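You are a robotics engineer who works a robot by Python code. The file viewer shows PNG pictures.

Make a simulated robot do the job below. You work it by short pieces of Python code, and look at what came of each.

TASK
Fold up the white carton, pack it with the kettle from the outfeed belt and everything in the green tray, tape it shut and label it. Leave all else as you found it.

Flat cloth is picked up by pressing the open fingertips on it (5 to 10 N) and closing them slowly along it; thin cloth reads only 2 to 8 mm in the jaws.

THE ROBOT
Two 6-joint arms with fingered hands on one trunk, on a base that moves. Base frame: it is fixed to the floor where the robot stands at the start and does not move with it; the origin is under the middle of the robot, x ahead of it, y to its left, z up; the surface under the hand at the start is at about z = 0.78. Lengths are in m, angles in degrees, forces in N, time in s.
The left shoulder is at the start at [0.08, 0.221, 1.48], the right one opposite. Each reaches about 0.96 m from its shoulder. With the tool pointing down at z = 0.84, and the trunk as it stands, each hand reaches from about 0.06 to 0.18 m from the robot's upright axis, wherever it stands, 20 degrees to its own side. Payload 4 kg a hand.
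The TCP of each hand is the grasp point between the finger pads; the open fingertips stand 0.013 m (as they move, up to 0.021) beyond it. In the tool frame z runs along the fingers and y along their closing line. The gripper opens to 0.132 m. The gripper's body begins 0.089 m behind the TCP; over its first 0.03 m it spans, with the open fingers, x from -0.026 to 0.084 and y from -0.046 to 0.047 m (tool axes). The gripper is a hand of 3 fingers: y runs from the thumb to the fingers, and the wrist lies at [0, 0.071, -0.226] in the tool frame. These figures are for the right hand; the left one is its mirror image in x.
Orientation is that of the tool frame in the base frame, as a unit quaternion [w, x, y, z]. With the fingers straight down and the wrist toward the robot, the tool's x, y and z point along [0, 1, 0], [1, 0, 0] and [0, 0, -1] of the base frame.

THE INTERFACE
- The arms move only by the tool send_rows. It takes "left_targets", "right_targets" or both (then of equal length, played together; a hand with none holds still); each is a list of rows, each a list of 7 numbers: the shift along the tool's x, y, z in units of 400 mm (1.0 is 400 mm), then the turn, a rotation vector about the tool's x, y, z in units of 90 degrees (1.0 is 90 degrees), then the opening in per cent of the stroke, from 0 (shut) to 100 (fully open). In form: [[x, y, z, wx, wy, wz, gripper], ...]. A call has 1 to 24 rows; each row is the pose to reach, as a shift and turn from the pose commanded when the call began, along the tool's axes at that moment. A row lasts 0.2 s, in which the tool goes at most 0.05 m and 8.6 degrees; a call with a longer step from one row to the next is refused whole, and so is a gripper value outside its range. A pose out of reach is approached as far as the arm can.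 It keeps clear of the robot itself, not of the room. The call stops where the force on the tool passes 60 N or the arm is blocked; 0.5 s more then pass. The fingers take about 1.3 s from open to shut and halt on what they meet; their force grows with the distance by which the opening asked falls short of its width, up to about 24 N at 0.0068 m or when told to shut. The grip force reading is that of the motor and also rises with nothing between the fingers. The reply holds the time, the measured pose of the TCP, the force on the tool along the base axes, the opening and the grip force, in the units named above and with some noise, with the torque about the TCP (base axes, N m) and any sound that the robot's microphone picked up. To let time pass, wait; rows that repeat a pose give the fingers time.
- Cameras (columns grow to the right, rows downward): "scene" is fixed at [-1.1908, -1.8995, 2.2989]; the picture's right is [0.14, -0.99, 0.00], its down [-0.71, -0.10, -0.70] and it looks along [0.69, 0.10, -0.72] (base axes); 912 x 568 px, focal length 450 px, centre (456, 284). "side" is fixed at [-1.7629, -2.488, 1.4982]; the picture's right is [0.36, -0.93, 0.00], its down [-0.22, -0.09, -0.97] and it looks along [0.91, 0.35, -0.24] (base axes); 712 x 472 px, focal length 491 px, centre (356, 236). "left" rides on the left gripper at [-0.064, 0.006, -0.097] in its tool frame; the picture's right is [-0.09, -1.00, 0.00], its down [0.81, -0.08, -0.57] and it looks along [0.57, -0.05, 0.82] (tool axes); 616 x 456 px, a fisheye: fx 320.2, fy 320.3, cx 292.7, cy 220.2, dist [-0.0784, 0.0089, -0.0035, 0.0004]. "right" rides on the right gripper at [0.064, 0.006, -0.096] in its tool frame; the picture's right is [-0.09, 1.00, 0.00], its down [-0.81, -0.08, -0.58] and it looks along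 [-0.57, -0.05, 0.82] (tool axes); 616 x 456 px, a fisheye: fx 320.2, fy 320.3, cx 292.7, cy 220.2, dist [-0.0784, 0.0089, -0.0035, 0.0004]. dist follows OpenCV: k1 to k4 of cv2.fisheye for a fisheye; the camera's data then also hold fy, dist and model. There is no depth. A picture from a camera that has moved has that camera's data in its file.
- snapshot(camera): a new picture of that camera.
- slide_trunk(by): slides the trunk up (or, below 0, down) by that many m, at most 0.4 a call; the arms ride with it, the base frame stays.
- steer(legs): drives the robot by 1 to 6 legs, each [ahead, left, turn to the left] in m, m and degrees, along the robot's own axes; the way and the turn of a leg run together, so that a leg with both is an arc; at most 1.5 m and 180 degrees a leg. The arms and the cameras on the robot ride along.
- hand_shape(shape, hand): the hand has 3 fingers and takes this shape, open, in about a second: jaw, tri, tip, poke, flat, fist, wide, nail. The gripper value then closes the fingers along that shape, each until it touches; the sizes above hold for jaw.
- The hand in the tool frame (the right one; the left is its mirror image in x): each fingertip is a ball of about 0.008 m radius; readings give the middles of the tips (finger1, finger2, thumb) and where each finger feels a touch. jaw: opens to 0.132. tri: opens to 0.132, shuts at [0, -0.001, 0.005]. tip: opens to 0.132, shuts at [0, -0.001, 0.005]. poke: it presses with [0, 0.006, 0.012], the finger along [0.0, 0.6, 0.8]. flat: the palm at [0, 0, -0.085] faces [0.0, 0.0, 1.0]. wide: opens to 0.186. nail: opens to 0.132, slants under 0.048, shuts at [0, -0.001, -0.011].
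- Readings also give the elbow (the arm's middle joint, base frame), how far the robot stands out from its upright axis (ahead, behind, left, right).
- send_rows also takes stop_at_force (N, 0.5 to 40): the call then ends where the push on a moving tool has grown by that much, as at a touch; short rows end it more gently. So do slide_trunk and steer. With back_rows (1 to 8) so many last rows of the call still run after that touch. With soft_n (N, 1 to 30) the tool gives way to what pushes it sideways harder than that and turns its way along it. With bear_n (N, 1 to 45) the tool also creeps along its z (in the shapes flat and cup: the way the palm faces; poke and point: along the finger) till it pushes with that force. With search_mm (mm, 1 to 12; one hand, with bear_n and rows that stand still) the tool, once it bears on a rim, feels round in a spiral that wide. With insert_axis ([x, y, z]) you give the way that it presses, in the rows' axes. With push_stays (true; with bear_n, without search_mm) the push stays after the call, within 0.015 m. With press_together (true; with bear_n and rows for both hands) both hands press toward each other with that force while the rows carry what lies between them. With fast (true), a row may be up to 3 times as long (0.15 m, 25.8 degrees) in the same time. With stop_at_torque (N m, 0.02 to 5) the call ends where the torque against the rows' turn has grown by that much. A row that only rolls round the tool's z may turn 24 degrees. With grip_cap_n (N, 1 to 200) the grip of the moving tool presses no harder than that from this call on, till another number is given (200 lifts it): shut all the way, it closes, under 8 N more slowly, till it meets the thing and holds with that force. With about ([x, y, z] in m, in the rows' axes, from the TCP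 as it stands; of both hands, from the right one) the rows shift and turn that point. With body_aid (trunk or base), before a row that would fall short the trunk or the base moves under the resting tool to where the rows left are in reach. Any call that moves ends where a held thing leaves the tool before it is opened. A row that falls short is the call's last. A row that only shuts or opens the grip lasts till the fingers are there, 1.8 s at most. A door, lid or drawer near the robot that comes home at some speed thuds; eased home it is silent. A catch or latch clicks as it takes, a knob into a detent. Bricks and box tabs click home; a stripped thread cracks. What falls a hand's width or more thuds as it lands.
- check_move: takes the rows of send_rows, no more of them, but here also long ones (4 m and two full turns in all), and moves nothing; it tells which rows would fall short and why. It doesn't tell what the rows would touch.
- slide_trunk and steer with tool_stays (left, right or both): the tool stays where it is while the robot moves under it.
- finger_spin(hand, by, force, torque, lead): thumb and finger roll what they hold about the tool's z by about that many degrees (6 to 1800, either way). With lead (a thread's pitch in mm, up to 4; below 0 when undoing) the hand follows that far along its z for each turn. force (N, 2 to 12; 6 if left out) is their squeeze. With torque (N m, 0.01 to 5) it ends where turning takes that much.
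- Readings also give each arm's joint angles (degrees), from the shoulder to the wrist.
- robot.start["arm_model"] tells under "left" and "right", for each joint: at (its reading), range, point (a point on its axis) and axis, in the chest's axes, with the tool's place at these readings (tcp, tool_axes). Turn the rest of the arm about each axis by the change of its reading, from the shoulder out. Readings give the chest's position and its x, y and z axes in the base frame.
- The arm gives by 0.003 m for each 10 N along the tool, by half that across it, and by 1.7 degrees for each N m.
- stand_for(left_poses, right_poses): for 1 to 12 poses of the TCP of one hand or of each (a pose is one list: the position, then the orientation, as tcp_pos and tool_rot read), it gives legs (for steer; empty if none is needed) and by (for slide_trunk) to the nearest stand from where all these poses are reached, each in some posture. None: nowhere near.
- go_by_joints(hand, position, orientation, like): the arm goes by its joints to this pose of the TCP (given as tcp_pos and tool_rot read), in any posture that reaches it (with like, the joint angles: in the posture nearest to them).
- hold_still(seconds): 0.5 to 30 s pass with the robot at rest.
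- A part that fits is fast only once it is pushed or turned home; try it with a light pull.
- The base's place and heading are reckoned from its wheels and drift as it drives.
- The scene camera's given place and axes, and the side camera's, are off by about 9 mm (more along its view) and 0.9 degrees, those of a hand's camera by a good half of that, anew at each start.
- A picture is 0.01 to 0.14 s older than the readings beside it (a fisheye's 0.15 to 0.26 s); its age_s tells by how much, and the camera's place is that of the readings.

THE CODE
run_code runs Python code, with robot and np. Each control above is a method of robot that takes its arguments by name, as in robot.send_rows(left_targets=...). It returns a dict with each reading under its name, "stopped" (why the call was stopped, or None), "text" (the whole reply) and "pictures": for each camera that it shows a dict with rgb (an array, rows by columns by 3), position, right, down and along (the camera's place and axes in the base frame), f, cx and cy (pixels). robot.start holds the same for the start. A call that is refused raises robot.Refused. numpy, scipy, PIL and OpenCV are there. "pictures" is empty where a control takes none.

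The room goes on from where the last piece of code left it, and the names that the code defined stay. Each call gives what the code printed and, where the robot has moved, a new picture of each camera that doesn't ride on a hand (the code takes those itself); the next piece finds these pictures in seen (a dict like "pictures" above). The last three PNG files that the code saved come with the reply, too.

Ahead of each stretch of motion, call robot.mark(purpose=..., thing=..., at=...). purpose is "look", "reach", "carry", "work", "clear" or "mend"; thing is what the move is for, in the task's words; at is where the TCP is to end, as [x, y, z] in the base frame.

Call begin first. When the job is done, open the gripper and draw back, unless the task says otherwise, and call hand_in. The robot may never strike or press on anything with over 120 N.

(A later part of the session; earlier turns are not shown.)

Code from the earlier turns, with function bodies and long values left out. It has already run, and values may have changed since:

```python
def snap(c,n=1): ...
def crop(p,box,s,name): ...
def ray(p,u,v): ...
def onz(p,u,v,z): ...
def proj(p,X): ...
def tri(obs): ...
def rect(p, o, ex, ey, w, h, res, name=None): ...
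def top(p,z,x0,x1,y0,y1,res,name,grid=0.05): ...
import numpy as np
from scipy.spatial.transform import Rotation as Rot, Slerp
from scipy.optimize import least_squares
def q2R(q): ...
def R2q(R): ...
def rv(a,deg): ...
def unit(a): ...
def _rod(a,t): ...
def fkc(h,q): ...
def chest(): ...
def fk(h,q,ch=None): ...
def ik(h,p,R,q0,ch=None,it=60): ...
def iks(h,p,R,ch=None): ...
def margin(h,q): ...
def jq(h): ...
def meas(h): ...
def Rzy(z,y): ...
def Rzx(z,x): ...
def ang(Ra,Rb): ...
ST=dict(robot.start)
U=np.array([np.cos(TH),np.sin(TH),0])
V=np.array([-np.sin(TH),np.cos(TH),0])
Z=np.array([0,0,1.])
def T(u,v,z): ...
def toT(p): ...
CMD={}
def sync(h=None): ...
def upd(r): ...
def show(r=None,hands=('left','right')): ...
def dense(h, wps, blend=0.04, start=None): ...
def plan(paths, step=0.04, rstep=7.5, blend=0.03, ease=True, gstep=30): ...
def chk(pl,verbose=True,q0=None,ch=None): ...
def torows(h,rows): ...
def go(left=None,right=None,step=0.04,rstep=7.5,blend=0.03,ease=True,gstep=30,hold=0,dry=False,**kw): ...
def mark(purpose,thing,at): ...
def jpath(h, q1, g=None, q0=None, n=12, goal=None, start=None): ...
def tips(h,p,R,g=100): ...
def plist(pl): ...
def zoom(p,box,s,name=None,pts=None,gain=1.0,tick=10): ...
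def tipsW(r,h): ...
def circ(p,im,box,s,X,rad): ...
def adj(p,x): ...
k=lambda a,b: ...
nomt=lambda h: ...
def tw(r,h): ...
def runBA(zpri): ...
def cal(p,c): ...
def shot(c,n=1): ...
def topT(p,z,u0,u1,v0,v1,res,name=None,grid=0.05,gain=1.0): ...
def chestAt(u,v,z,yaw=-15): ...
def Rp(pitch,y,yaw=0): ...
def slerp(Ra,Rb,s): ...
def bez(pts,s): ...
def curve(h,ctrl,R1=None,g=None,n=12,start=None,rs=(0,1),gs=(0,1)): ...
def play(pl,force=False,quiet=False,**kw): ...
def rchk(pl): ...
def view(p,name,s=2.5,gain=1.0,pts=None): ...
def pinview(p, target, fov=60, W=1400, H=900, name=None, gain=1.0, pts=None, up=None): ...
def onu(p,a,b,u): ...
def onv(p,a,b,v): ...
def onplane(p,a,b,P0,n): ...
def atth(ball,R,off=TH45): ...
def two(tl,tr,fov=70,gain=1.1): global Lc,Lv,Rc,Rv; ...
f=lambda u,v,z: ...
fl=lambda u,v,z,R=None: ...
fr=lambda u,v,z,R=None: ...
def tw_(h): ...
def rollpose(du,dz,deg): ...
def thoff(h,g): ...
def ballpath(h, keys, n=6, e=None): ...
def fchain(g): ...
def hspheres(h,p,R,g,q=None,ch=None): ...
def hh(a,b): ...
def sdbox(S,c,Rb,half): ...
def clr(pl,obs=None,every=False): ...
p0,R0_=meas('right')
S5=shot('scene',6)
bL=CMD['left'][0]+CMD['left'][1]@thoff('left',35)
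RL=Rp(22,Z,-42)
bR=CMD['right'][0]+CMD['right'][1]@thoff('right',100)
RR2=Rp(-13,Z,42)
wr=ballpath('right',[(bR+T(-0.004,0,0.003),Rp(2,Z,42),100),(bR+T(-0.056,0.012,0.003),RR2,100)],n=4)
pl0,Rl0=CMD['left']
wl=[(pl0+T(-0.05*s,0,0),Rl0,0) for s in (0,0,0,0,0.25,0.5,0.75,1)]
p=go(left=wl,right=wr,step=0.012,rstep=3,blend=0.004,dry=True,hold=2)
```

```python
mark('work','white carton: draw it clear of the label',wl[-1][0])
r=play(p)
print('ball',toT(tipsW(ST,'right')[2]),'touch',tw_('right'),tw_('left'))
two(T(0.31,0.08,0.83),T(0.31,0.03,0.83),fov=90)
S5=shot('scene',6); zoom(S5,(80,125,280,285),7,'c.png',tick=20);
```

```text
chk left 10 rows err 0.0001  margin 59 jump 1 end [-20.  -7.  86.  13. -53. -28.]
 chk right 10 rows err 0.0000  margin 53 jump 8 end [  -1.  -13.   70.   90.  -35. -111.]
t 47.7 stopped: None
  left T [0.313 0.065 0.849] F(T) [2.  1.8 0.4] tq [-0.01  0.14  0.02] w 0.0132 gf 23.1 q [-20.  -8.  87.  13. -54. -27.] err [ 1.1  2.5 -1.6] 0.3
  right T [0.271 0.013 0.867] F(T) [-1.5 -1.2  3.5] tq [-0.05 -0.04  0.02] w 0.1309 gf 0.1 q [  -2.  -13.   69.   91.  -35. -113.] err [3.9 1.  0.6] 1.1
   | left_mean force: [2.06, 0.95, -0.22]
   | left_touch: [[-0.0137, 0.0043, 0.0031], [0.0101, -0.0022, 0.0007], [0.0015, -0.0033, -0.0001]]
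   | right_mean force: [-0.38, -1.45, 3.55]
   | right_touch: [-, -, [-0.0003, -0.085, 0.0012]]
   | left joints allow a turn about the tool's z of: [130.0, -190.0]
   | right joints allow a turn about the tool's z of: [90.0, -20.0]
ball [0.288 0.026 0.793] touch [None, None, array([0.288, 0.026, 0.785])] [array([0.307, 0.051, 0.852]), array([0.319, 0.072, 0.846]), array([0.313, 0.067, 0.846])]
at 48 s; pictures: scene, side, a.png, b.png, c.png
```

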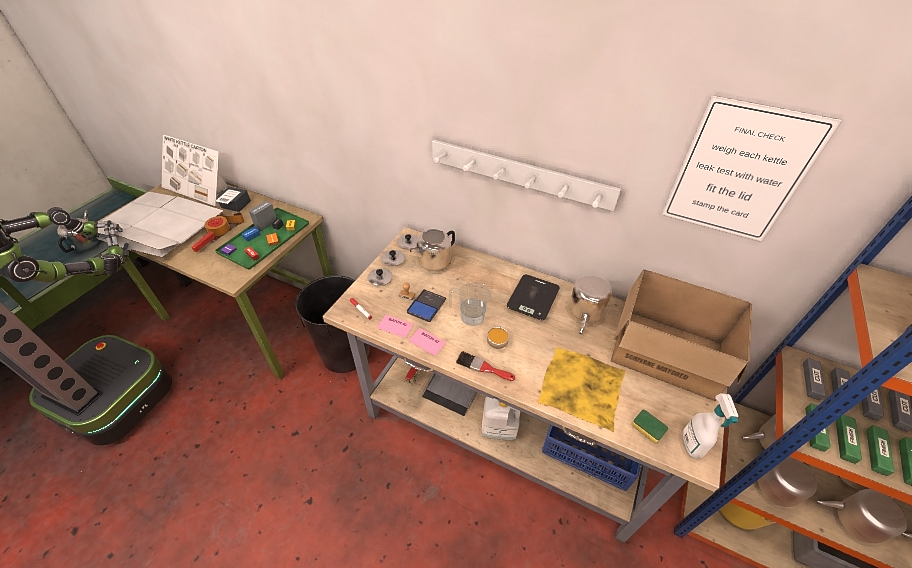

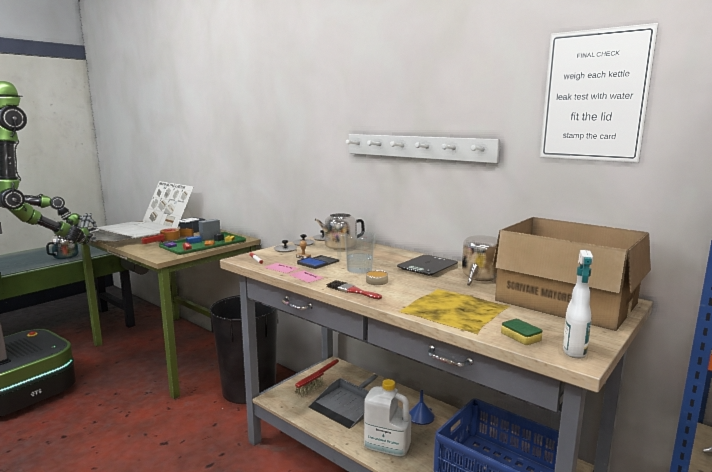

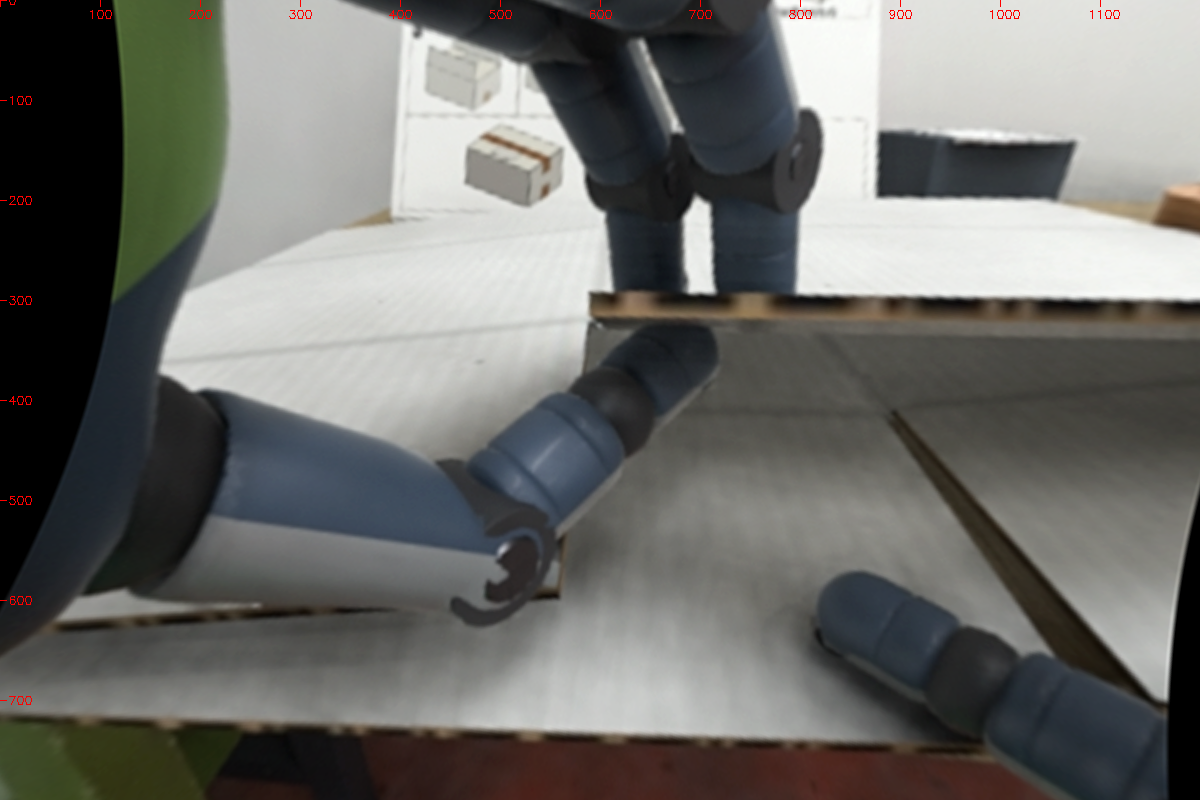

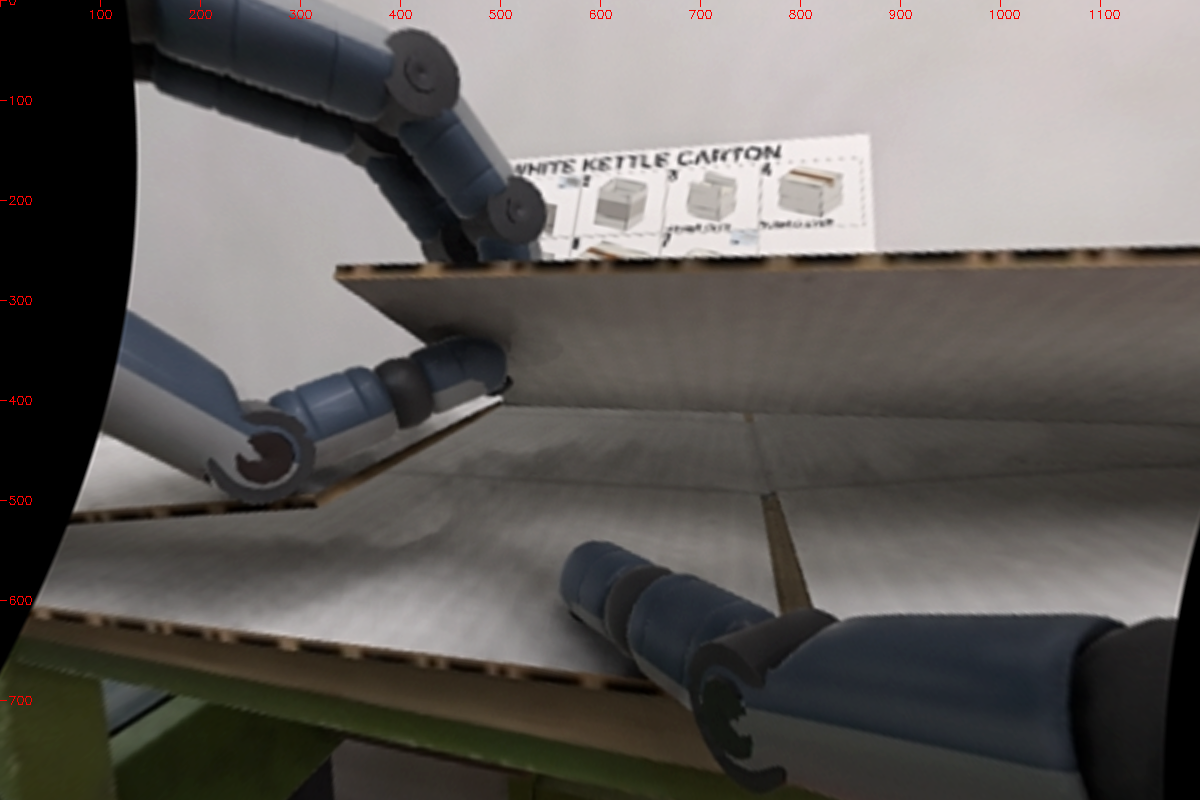

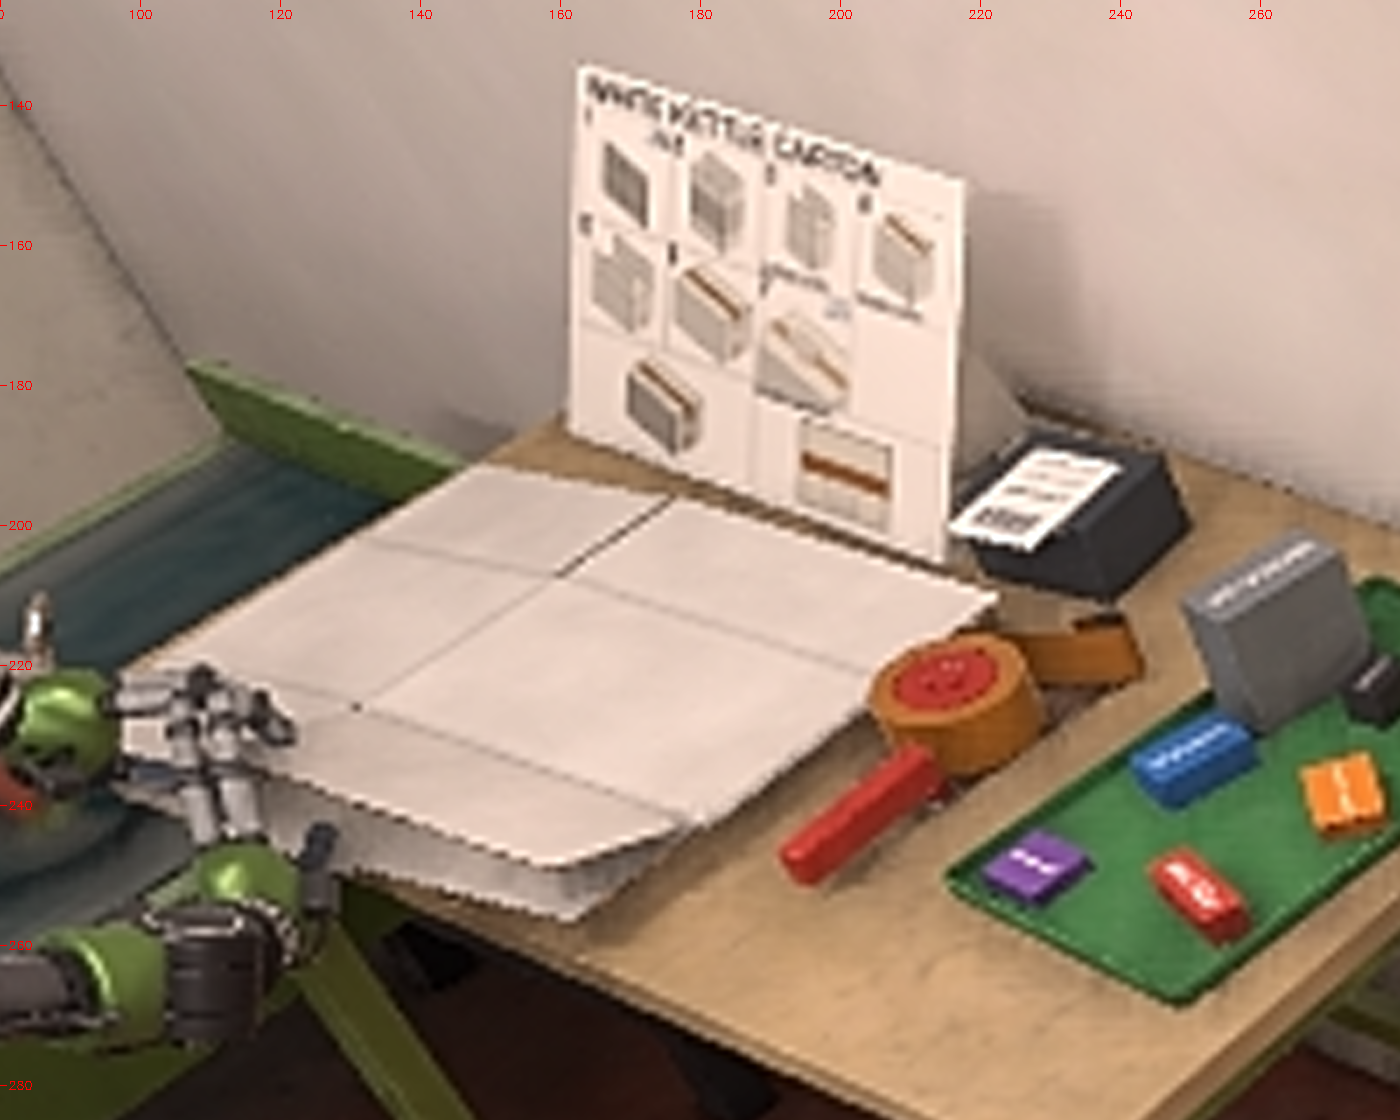

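```python
pl0,Rl0=CMD['left']; th0=9.7; Wd=0.228
def arcL(th): return pl0+V*Wd*(np.cos(np.radians(th0))-np.cos(np.radians(th)))+Z*Wd*(np.sin(np.radians(th))-np.sin(np.radians(th0)))
ths=np.linspace(th0,60,13)[1:]
wl=[(arcL(t),Rl0,0) for t in ths]
bR=CMD['right'][0]+CMD['right'][1]@thoff('right',100)
wr=ballpath('right',[(bR+T(-0.008,0.002,0),Rp(-15,Z,37),100)],n=3); wr+= [wr[-1]]*9
p=go(left=wl,right=wr,step=0.014,rstep=2,blend=0.004,dry=True,hold=2); b=clr(p); print(chk.qs['right'][-1])
mark('work','white carton: open it to a tube',arcL(90))
r=play(p)
print('ball',toT(tipsW(ST,'right')[2]),'touch',tw_('right'),tw_('left'))
Lc=shot('left',2); Rc=shot('right',2); Rv=pinview(Rc,T(0.4,0.03,0.87),110,1200,900,name='b.png'); Lv=pinview(Lc,T(0.36,0.15,0.9),110,1200,900,name='a.png')
S5=shot('scene',6); zoom(S5,(60,125,260,285),7,'c.png',tick=20);
```

```text
chk left 18 rows err 0.0000  margin 30 jump 3 end [  1. -12. 117.  19. -85. -41.]
 chk right 18 rows err 0.0001  margin 50 jump 5 end [  -7.  -16.   69.  105.  -28. -120.]
 clear: {'hands': (0.052, 'row', 0, 'sph', 1, 0), 'l-table': (0.039, 'row', 0, 'sph', 8), 'r-table': (0.006, 'row', 0, 'sph', 0)}
[  -6.848  -15.624   69.45   105.006  -27.798 -120.47 ]
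 chk left 18 rows err 0.0000  margin 30 jump 3 end [  1. -12. 117.  19. -85. -41.]
 chk right 18 rows err 0.0001  margin 50 jump 5 end [  -7.  -16.   69.  105.  -28. -120.]
t 51.4 stopped: None
  left T [0.31  0.172 1.008] F(T) [-1.  -1.4 -2.6] tq [-0.07  0.02  0.05] w 0.0127 gf 23.6 q [  1. -13. 118.  19. -84. -41.] err [-2.  -0.7 -1.2] 0.2
  right T [0.258 0.017 0.863] F(T) [-1.1  0.7  2.7] tq [0.14 0.03 0.  ] w 0.132 gf 0.0 q [  -7.  -15.   69.  106.  -28. -122.] err [ 2.3  2.6 -2.6] 0.6
   | left_mean force: [-0.7, -1.37, -2.0]
   | left_touch: [[-0.0128, 0.0044, 0.0033], [0.0099, -0.0026, 0.0027], [0.0009, -0.0037, 0.0002]]
   | right_mean force: [-0.14, 1.47, 2.93]
   | right_touch: [-, -, [-0.0015, -0.0842, 0.002]]
   | left joints allow a turn about the tool's z of: [110.0, -240.0]
   | right joints allow a turn about the tool's z of: [90.0, -10.0]
ball [0.277 0.031 0.792] touch [None, None, array([0.279, 0.03 , 0.782])] [array([0.304, 0.16 , 1.011]), array([0.317, 0.179, 1.005]), array([0.309, 0.174, 1.005])]
at 51 s; pictures: scene, side, b.png, a.png, c.png
```

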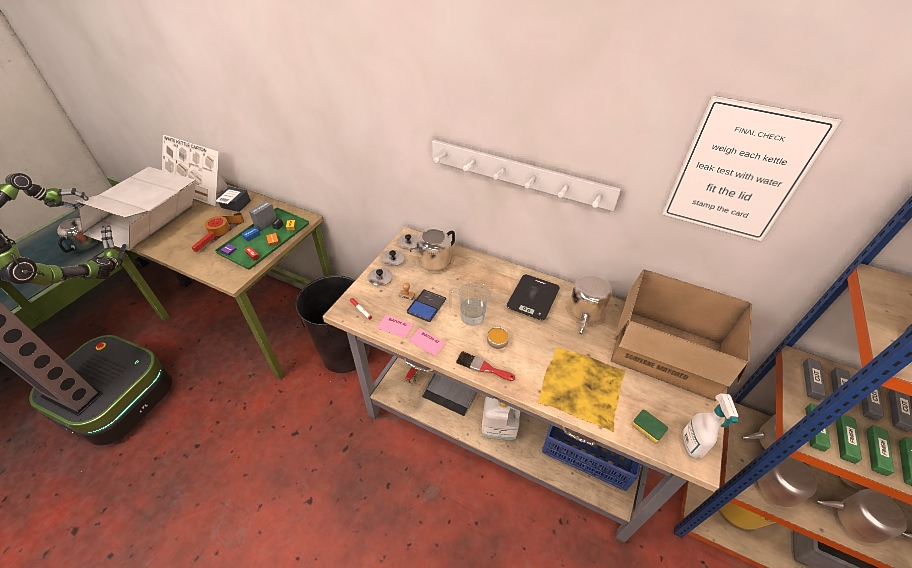

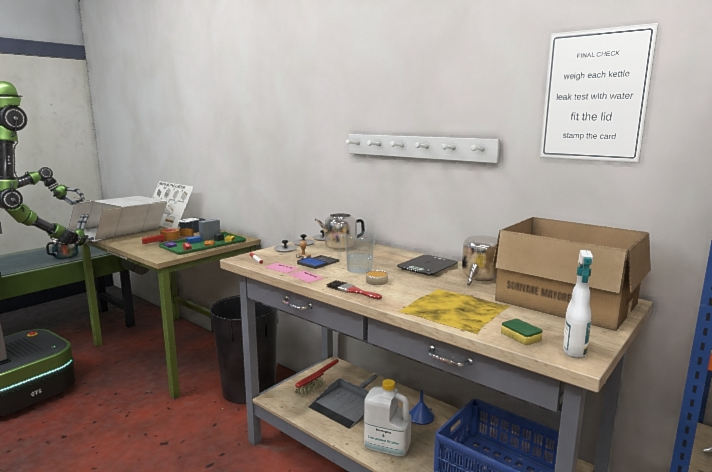

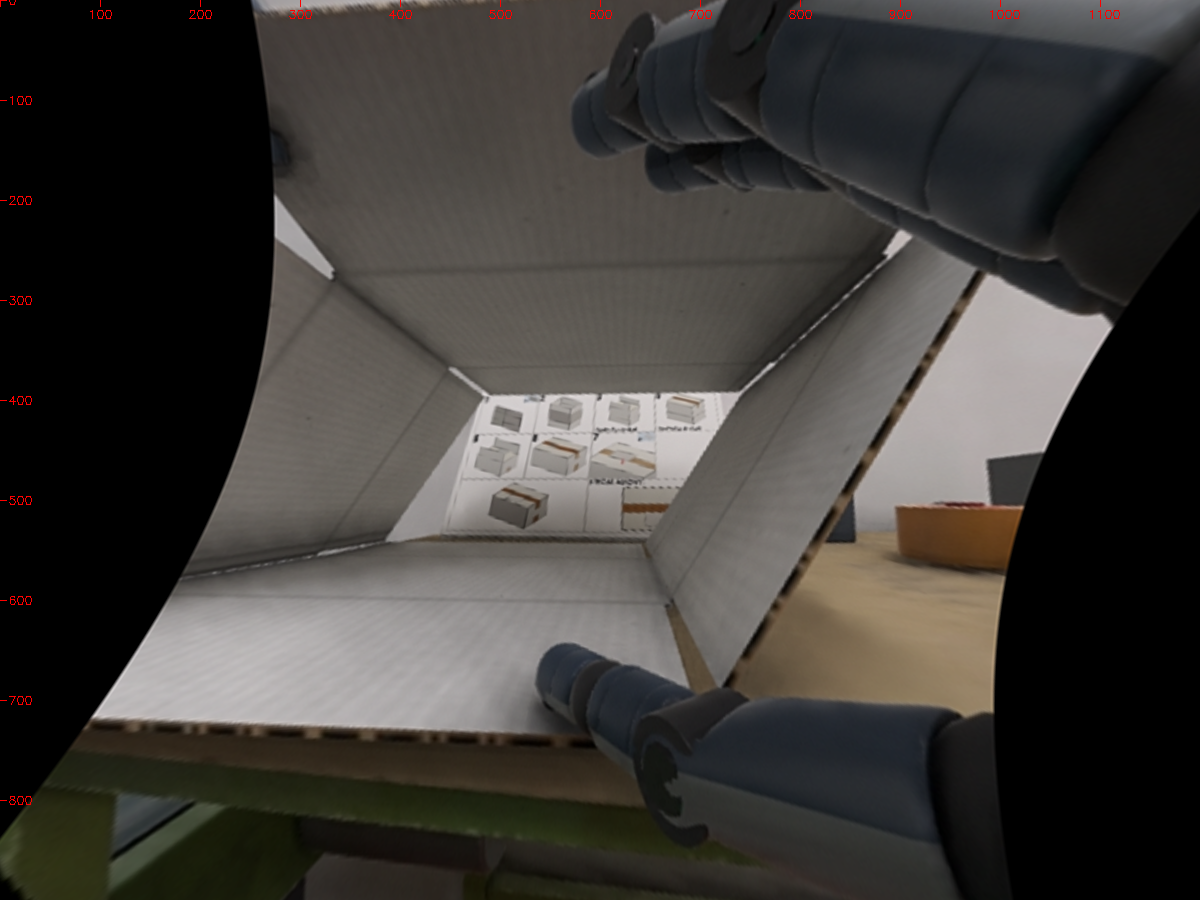

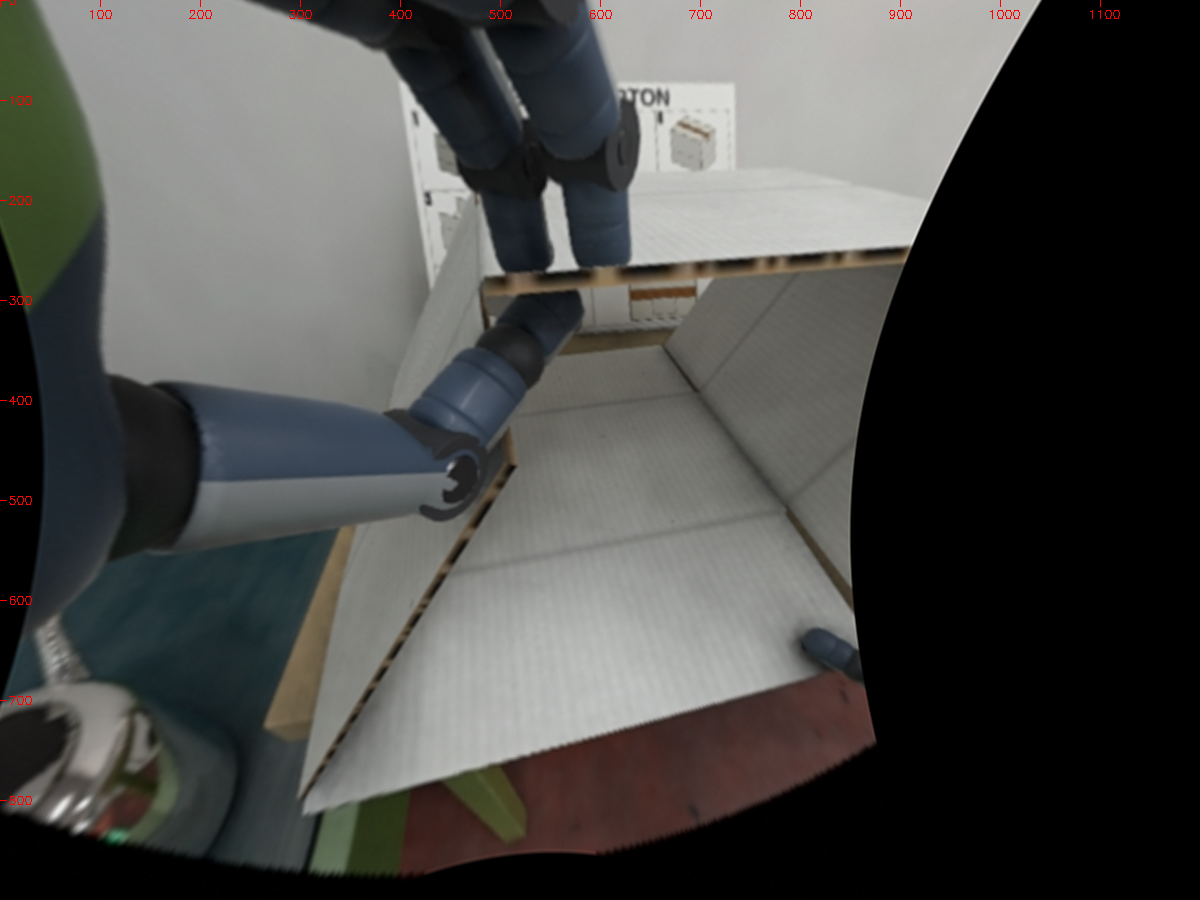

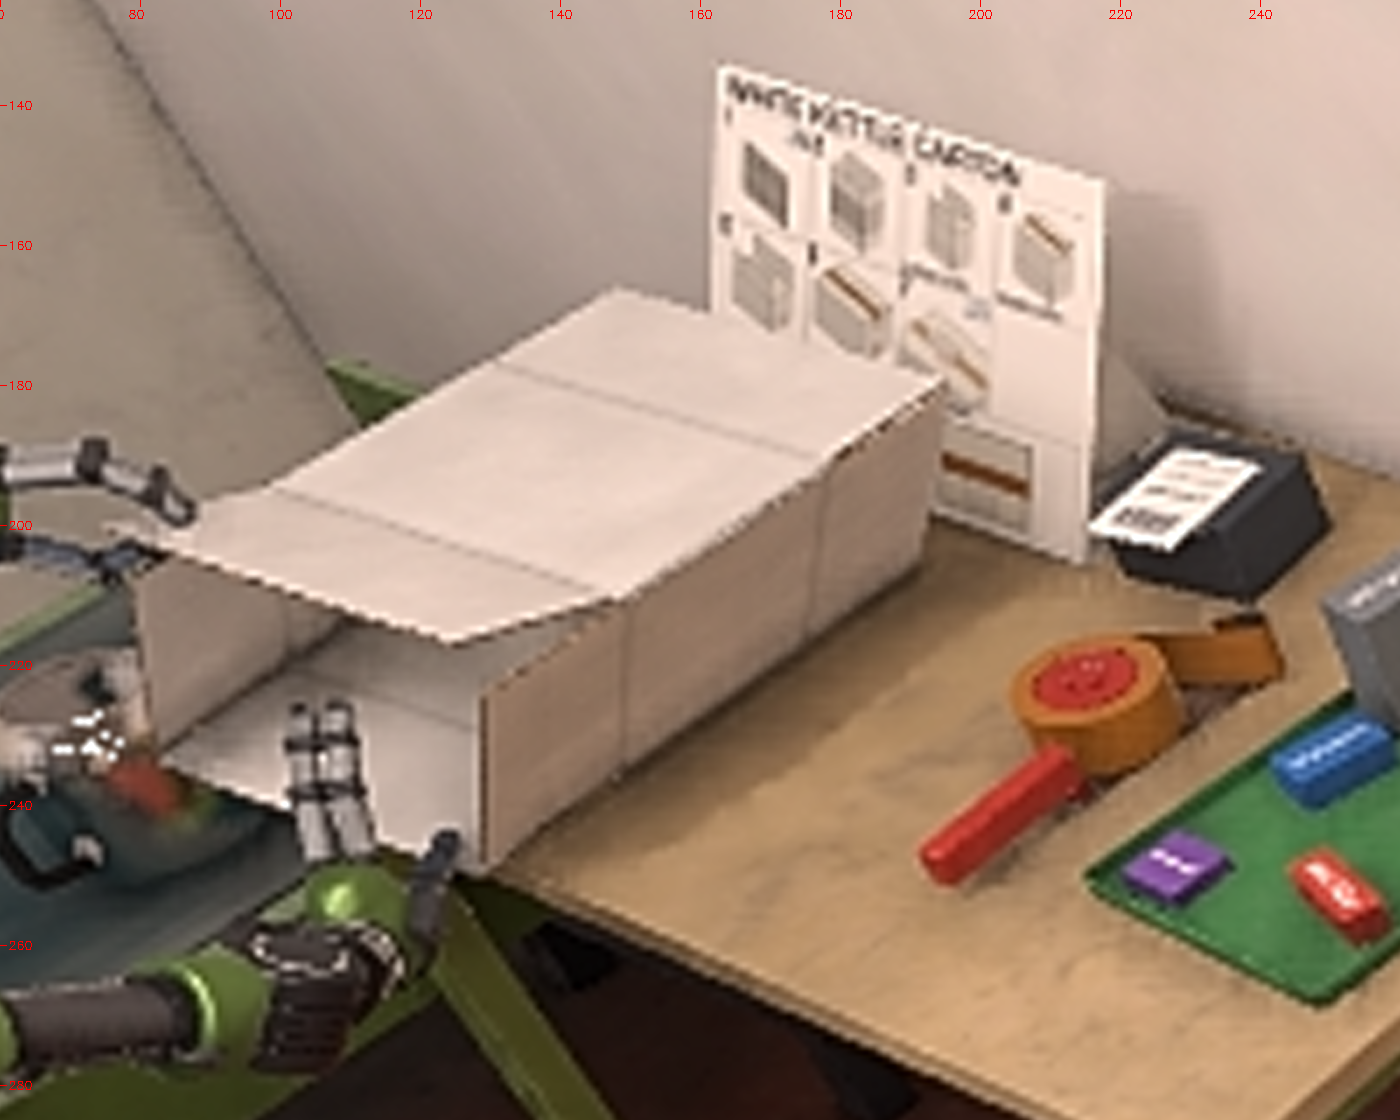

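```python
ths=np.linspace(60,97,10)[1:]
wl=[(arcL(t),Rl0,0) for t in ths]
r=go(left=wl,step=0.018,blend=0.004,hold=3)
print('ball',toT(tipsW(ST,'right')[2]),'touch',tw_('right'),tw_('left'))
Lc=shot('left',2); Rc=shot('right',2); Rv=pinview(Rc,T(0.4,0.05,0.87),110,1200,900,name='b.png'); Lv=pinview(Lc,T(0.36,0.27,0.92),110,1200,900,name='a.png')
S5=shot('scene',6); zoom(S5,(60,125,260,285),7,'c.png',tick=20);
```

```text
chk left 13 rows err 0.0001  margin 17 jump 3 end [ 26.  -6. 116.  26. -98. -61.]
t 54.1 stopped: None
  left T [0.31  0.316 1.038] F(T) [-3.3 -1.   2.5] tq [-0.05  0.03 -0.02] w 0.0119 gf 24.2 q [ 26.  -6. 117.  26. -99. -62.] err [-1.6  1.1 -0.6] 0.2
   | left_mean force: [-2.23, -1.04, 2.53]
   | left_touch: [[-0.013, 0.0041, 0.0029], [0.0094, -0.0009, 0.0017], [0.0005, -0.0022, -0.0004]]
   | right_mean force: [0.45, 0.53, 2.18]
   | right_touch: [-, -, [-0.0001, -0.0833, 0.0011]]
   | left joints allow a turn about the tool's z of: [100.0, -30.0]
ball [0.278 0.031 0.792] touch [None, None, array([0.277, 0.03 , 0.783])] [array([0.304, 0.303, 1.04 ]), array([0.317, 0.322, 1.036]), array([0.309, 0.317, 1.036])]
at 54 s; pictures: scene, side, b.png, a.png, c.png
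```

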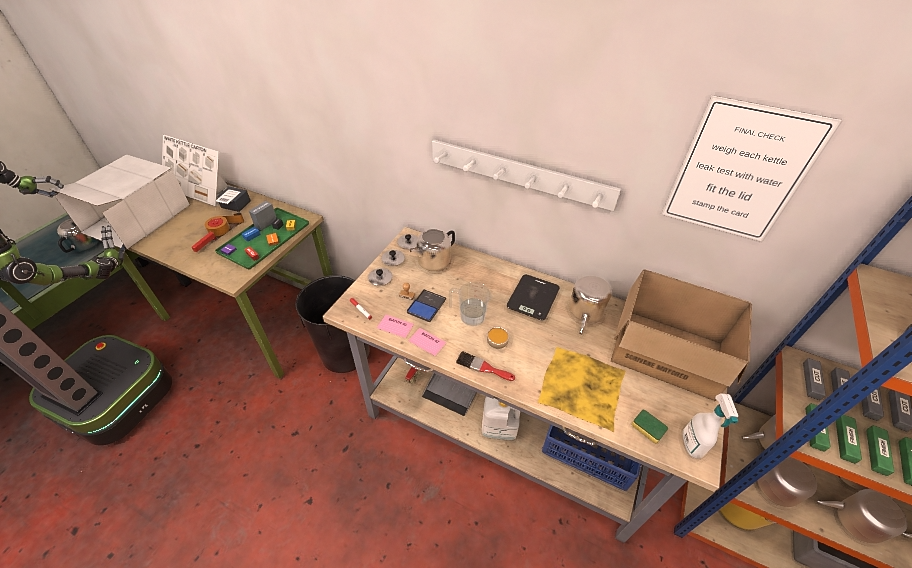

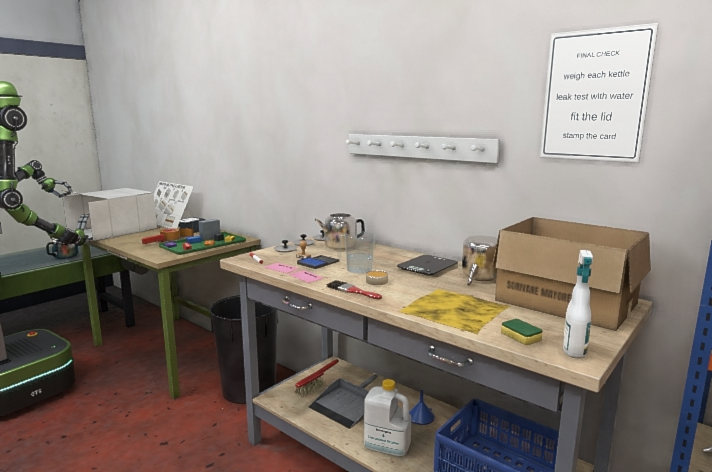

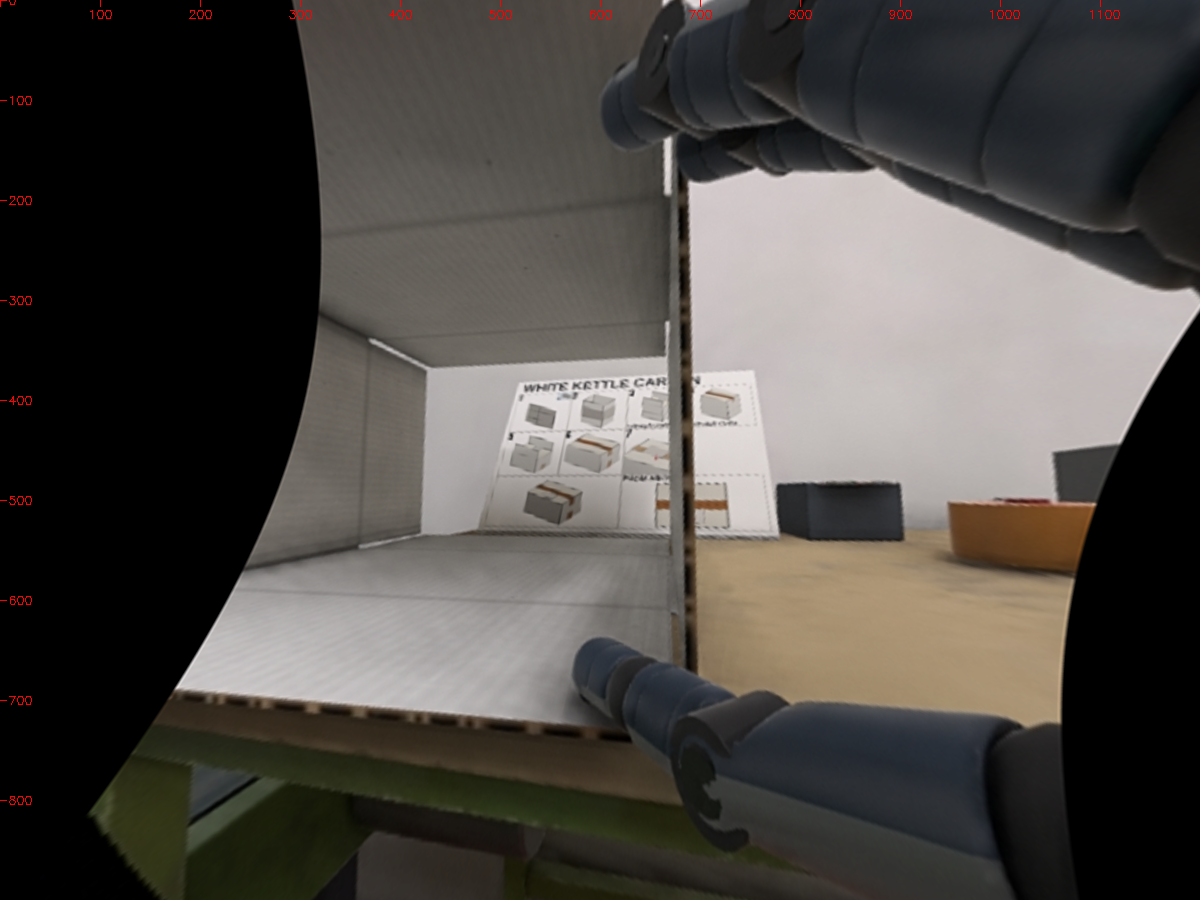

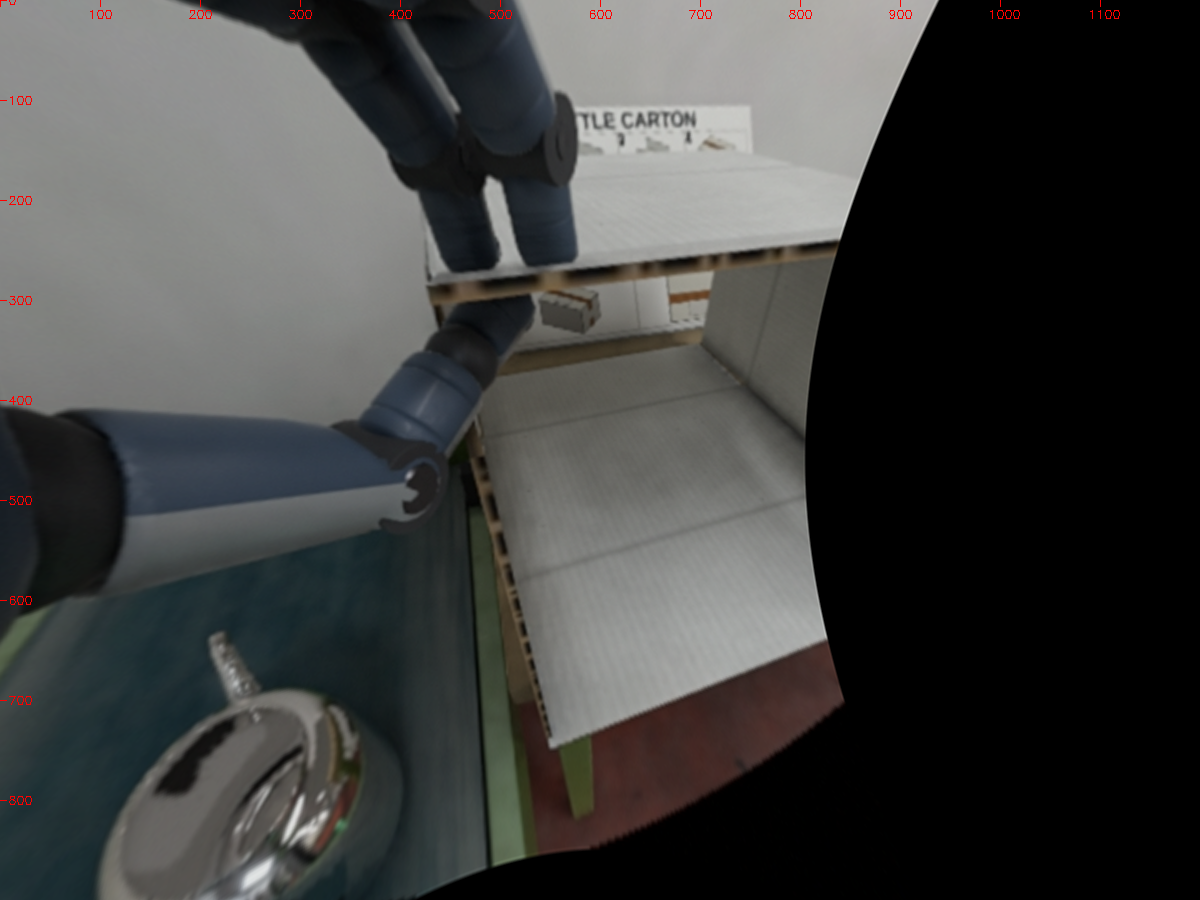

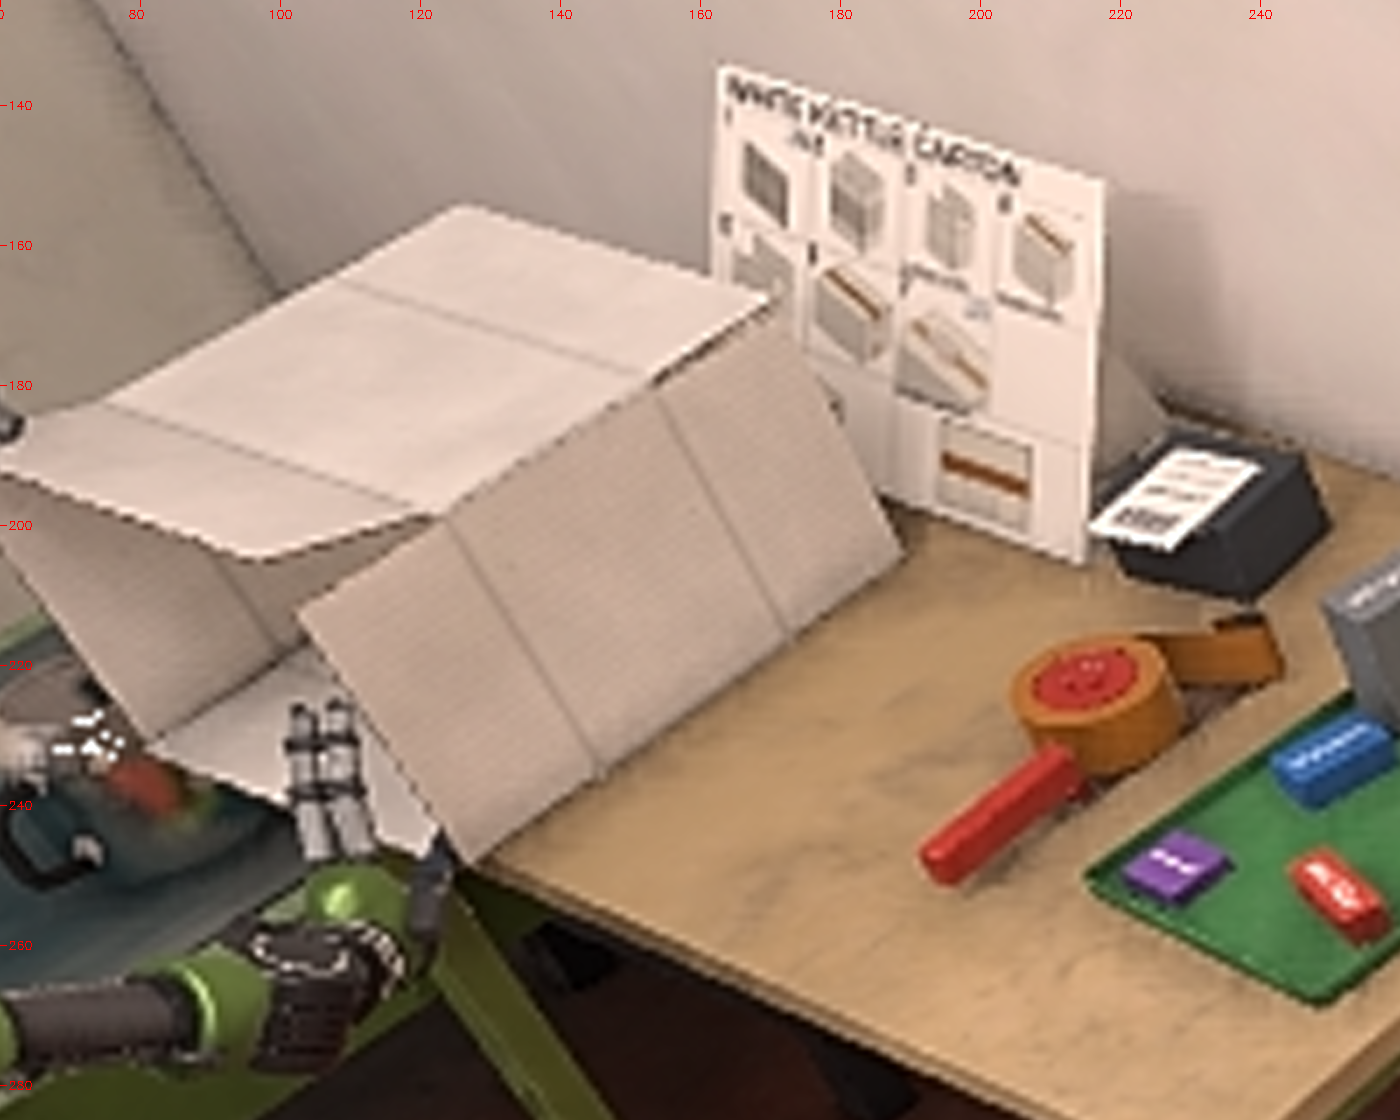

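```python
lib6 = r'''
DIM=dict(L=0.324,W=0.228,H=0.182,F=0.115)
PAN=['AB','BC','CD','DA']
def carton(m):
    # m: c (centre), R (cols e1,e2,a), th, flap angles 'AB.b' ...
    D_={**DIM,**{k:m[k] for k in DIM if k in m}}; L,W,H,F=[D_[k] for k in 'LWHF']
    e1,e2,a=m['R'].T; t=np.radians(m.get('th',90)); s=-np.cos(t)*e1+np.sin(t)*e2
    C={'A':L/2*e1-W/2*s,'B':L/2*e1+W/2*s,'C':-L/2*e1+W/2*s,'D':-L/2*e1-W/2*s}; P={}
    for e,sg in (('b',-1),('t',1)):
        for k in C: P[k+'.'+e]=m['c']+C[k]+sg*H/2*a
        for pn in PAN:
            d=unit(C[pn[1]]-C[pn[0]]); n=np.cross(a,d); n=n*np.sign(-(C[pn[0]]+C[pn[1]])@n)
            f=np.radians(m.get(pn+'.'+e,0)); dirn=sg*a*np.cos(f)+n*np.sin(f)
            P[pn+'.'+e+'.'+pn[0]]=P[pn[0]+'.'+e]+d*0.003+F*dirn; P[pn+'.'+e+'.'+pn[1]]=P[pn[1]+'.'+e]-d*0.003+F*dirn
    return P
def wire(m):
    P=carton(m); Ls=[np.array([P[k+'.'+e] for k in 'ABCDA']) for e in 'bt']+[np.array([P[k+'.b'],P[k+'.t']]) for k in 'ABCD']
    for e in 'bt':
        for pn in PAN: Ls.append(np.array([P[pn[0]+'.'+e],P[pn+'.'+e+'.'+pn[0]],P[pn+'.'+e+'.'+pn[1]],P[pn[1]+'.'+e]]))
    return Ls
def fitc(m0,obs,free=('th',),pose=True,upright=False,z=None):
    def mk(x):
        m=dict(m0); m['c']=m0['c']+x[:3]; w=x[3:6].copy()
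        if upright: w[:2]=0
        if z is not None: m['c'][2]=z
        m['R']=Rot.from_rotvec(w).as_matrix()@m0['R']
        for i,k in enumerate(free): m[k]=m0.get(k,DIM.get(k,90 if k=='th' else 0))+x[6+i]*(1 if k in DIM else 57.3)
        return m
    def res(x):
        P=carton(mk(x)); r=[]
        for p,k,u,v in obs:
            d=ray(p,u,v); X=P[k]-p['position']; far=np.linalg.norm(X)>1.5
            r+=list(np.cross(d,X)/(0.004 if far else 0.002+0.004*np.linalg.norm(X)))
        return np.r_[r,x*(0.3 if pose else np.r_[[1e4]*6,[0.3]*len(free)])]
    o=least_squares(res,np.zeros(6+len(free)),loss='soft_l1'); m=mk(o.x)
    e=np.linalg.norm(o.fun[:3*len(obs)].reshape(-1,3),axis=1)
    print('fit c',toT(m['c']).round(4),'e1',toT(m['R'][:,0]).round(3),'a',toT(m['R'][:,2]).round(3),{k:round(m[k],4 if k in DIM else 1) for k in free},'res',e.round(1))
    return m
def panels(m,which=None):
    P=carton(m); out={}
    def bx(p0,p1,p3):
        x=p1-p0;y=p3-p0; Rb=np.stack([unit(x),unit(y),unit(np.cross(x,y))],1); return (p0+(x+y)/2,Rb,np.array([np.linalg.norm(x)/2,np.linalg.norm(y)/2,0.0015]))
    for pn in PAN:
        out[pn]=bx(P[pn[0]+'.b'],P[pn[1]+'.b'],P[pn[0]+'.t'])
        for e in 'bt':
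            d=unit(P[pn[1]+'.'+e]-P[pn[0]+'.'+e])*0.003
            out[pn+'.'+e]=bx(P[pn[0]+'.'+e]+d,P[pn[1]+'.'+e]-d,P[pn+'.'+e+'.'+pn[0]])
    return {k:v for k,v in out.items() if which is None or k in which}
'''
open('lib6.py','w').write(lib6); exec(lib6)
M=dict(c=T(0.472,0.15,0.897),R=np.stack([V,Z,U],1),th=92); M['BC.b']=-18
s=lambda X,Y:(60+X/7,125+Y/7)
obs=[(S5,'CD.b.D',*s(470,864)),(S5,'CD.b.C',*s(298,610)),(S5,'C.b',*s(447,517)),(S5,'D.b',*s(600,776)),(S5,'C.t',*s(655,385)),(S5,'D.t',*s(790,640)),(S5,'CD.t.C',*s(770,300)),(S5,'CD.t.D',*s(905,552)),(S5,'BC.t.B',*s(457,203)),(S5,'B.b',*s(105,403)),(S5,'DA.b.A',*s(148,745)),
(Rv,'D.b',675,610),(Rv,'C.b',668,197),(Rv,'A.t',360,546),(Rv,'B.t',370,340),(Rv,'BC.t.B',428,368),(Rv,'DA.t.A',422,533),(Rv,'BC.t.C',666,357),(Rv,'DA.t.D',669,540),
(Lv,'DA.b.A',552,746),(Lv,'D.t',745,386),(Lv,'DA.t.D',703,344),(Lv,'BC.b.B',430,295)]
M=fitc(M,obs,free=('th','L','W','H','F','BC.b'))
for k,X in carton(M).items():
    if '.b' in k: print(k,toT(X))
zoom(Rv,(0,0,1200,900),1,'a.png',tick=100,pts=wire(M)); zoom(Lv,(0,0,1200,900),1,'b.png',tick=100,pts=wire(M));
```

```text
fit c [0.471 0.169 0.899] e1 [0.007 1.    0.005] a [ 1.    -0.007  0.009] {'th': np.float64(90.3), 'L': np.float64(0.3302), 'W': np.float64(0.2298), 'H': np.float64(0.1773), 'F': np.float64(0.1135), 'BC.b': np.float64(-18.2)} res [0.4 0.9 1.3 0.6 0.7 0.7 1.8 0.4 0.7 0.5 0.1 0.7 1.2 0.3 0.5 0.4 0.7 0.2 0.2 0.9 0.4 1.2 0. ]
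A.b [0.384 0.335 0.784]
B.b [0.382 0.335 1.014]
C.b [0.38  0.005 1.012]
D.b [0.382 0.005 0.782]
AB.b.A [0.271 0.336 0.786]
AB.b.B [0.269 0.336 1.01 ]
BC.b.B [0.274 0.333 1.048]
BC.b.C [0.272 0.008 1.046]
CD.b.C [0.266 0.006 1.008]
CD.b.D [0.268 0.006 0.784]
DA.b.D [0.269 0.009 0.781]
DA.b.A [0.271 0.333 0.783]
at 54 s; pictures: a.png, b.png
```

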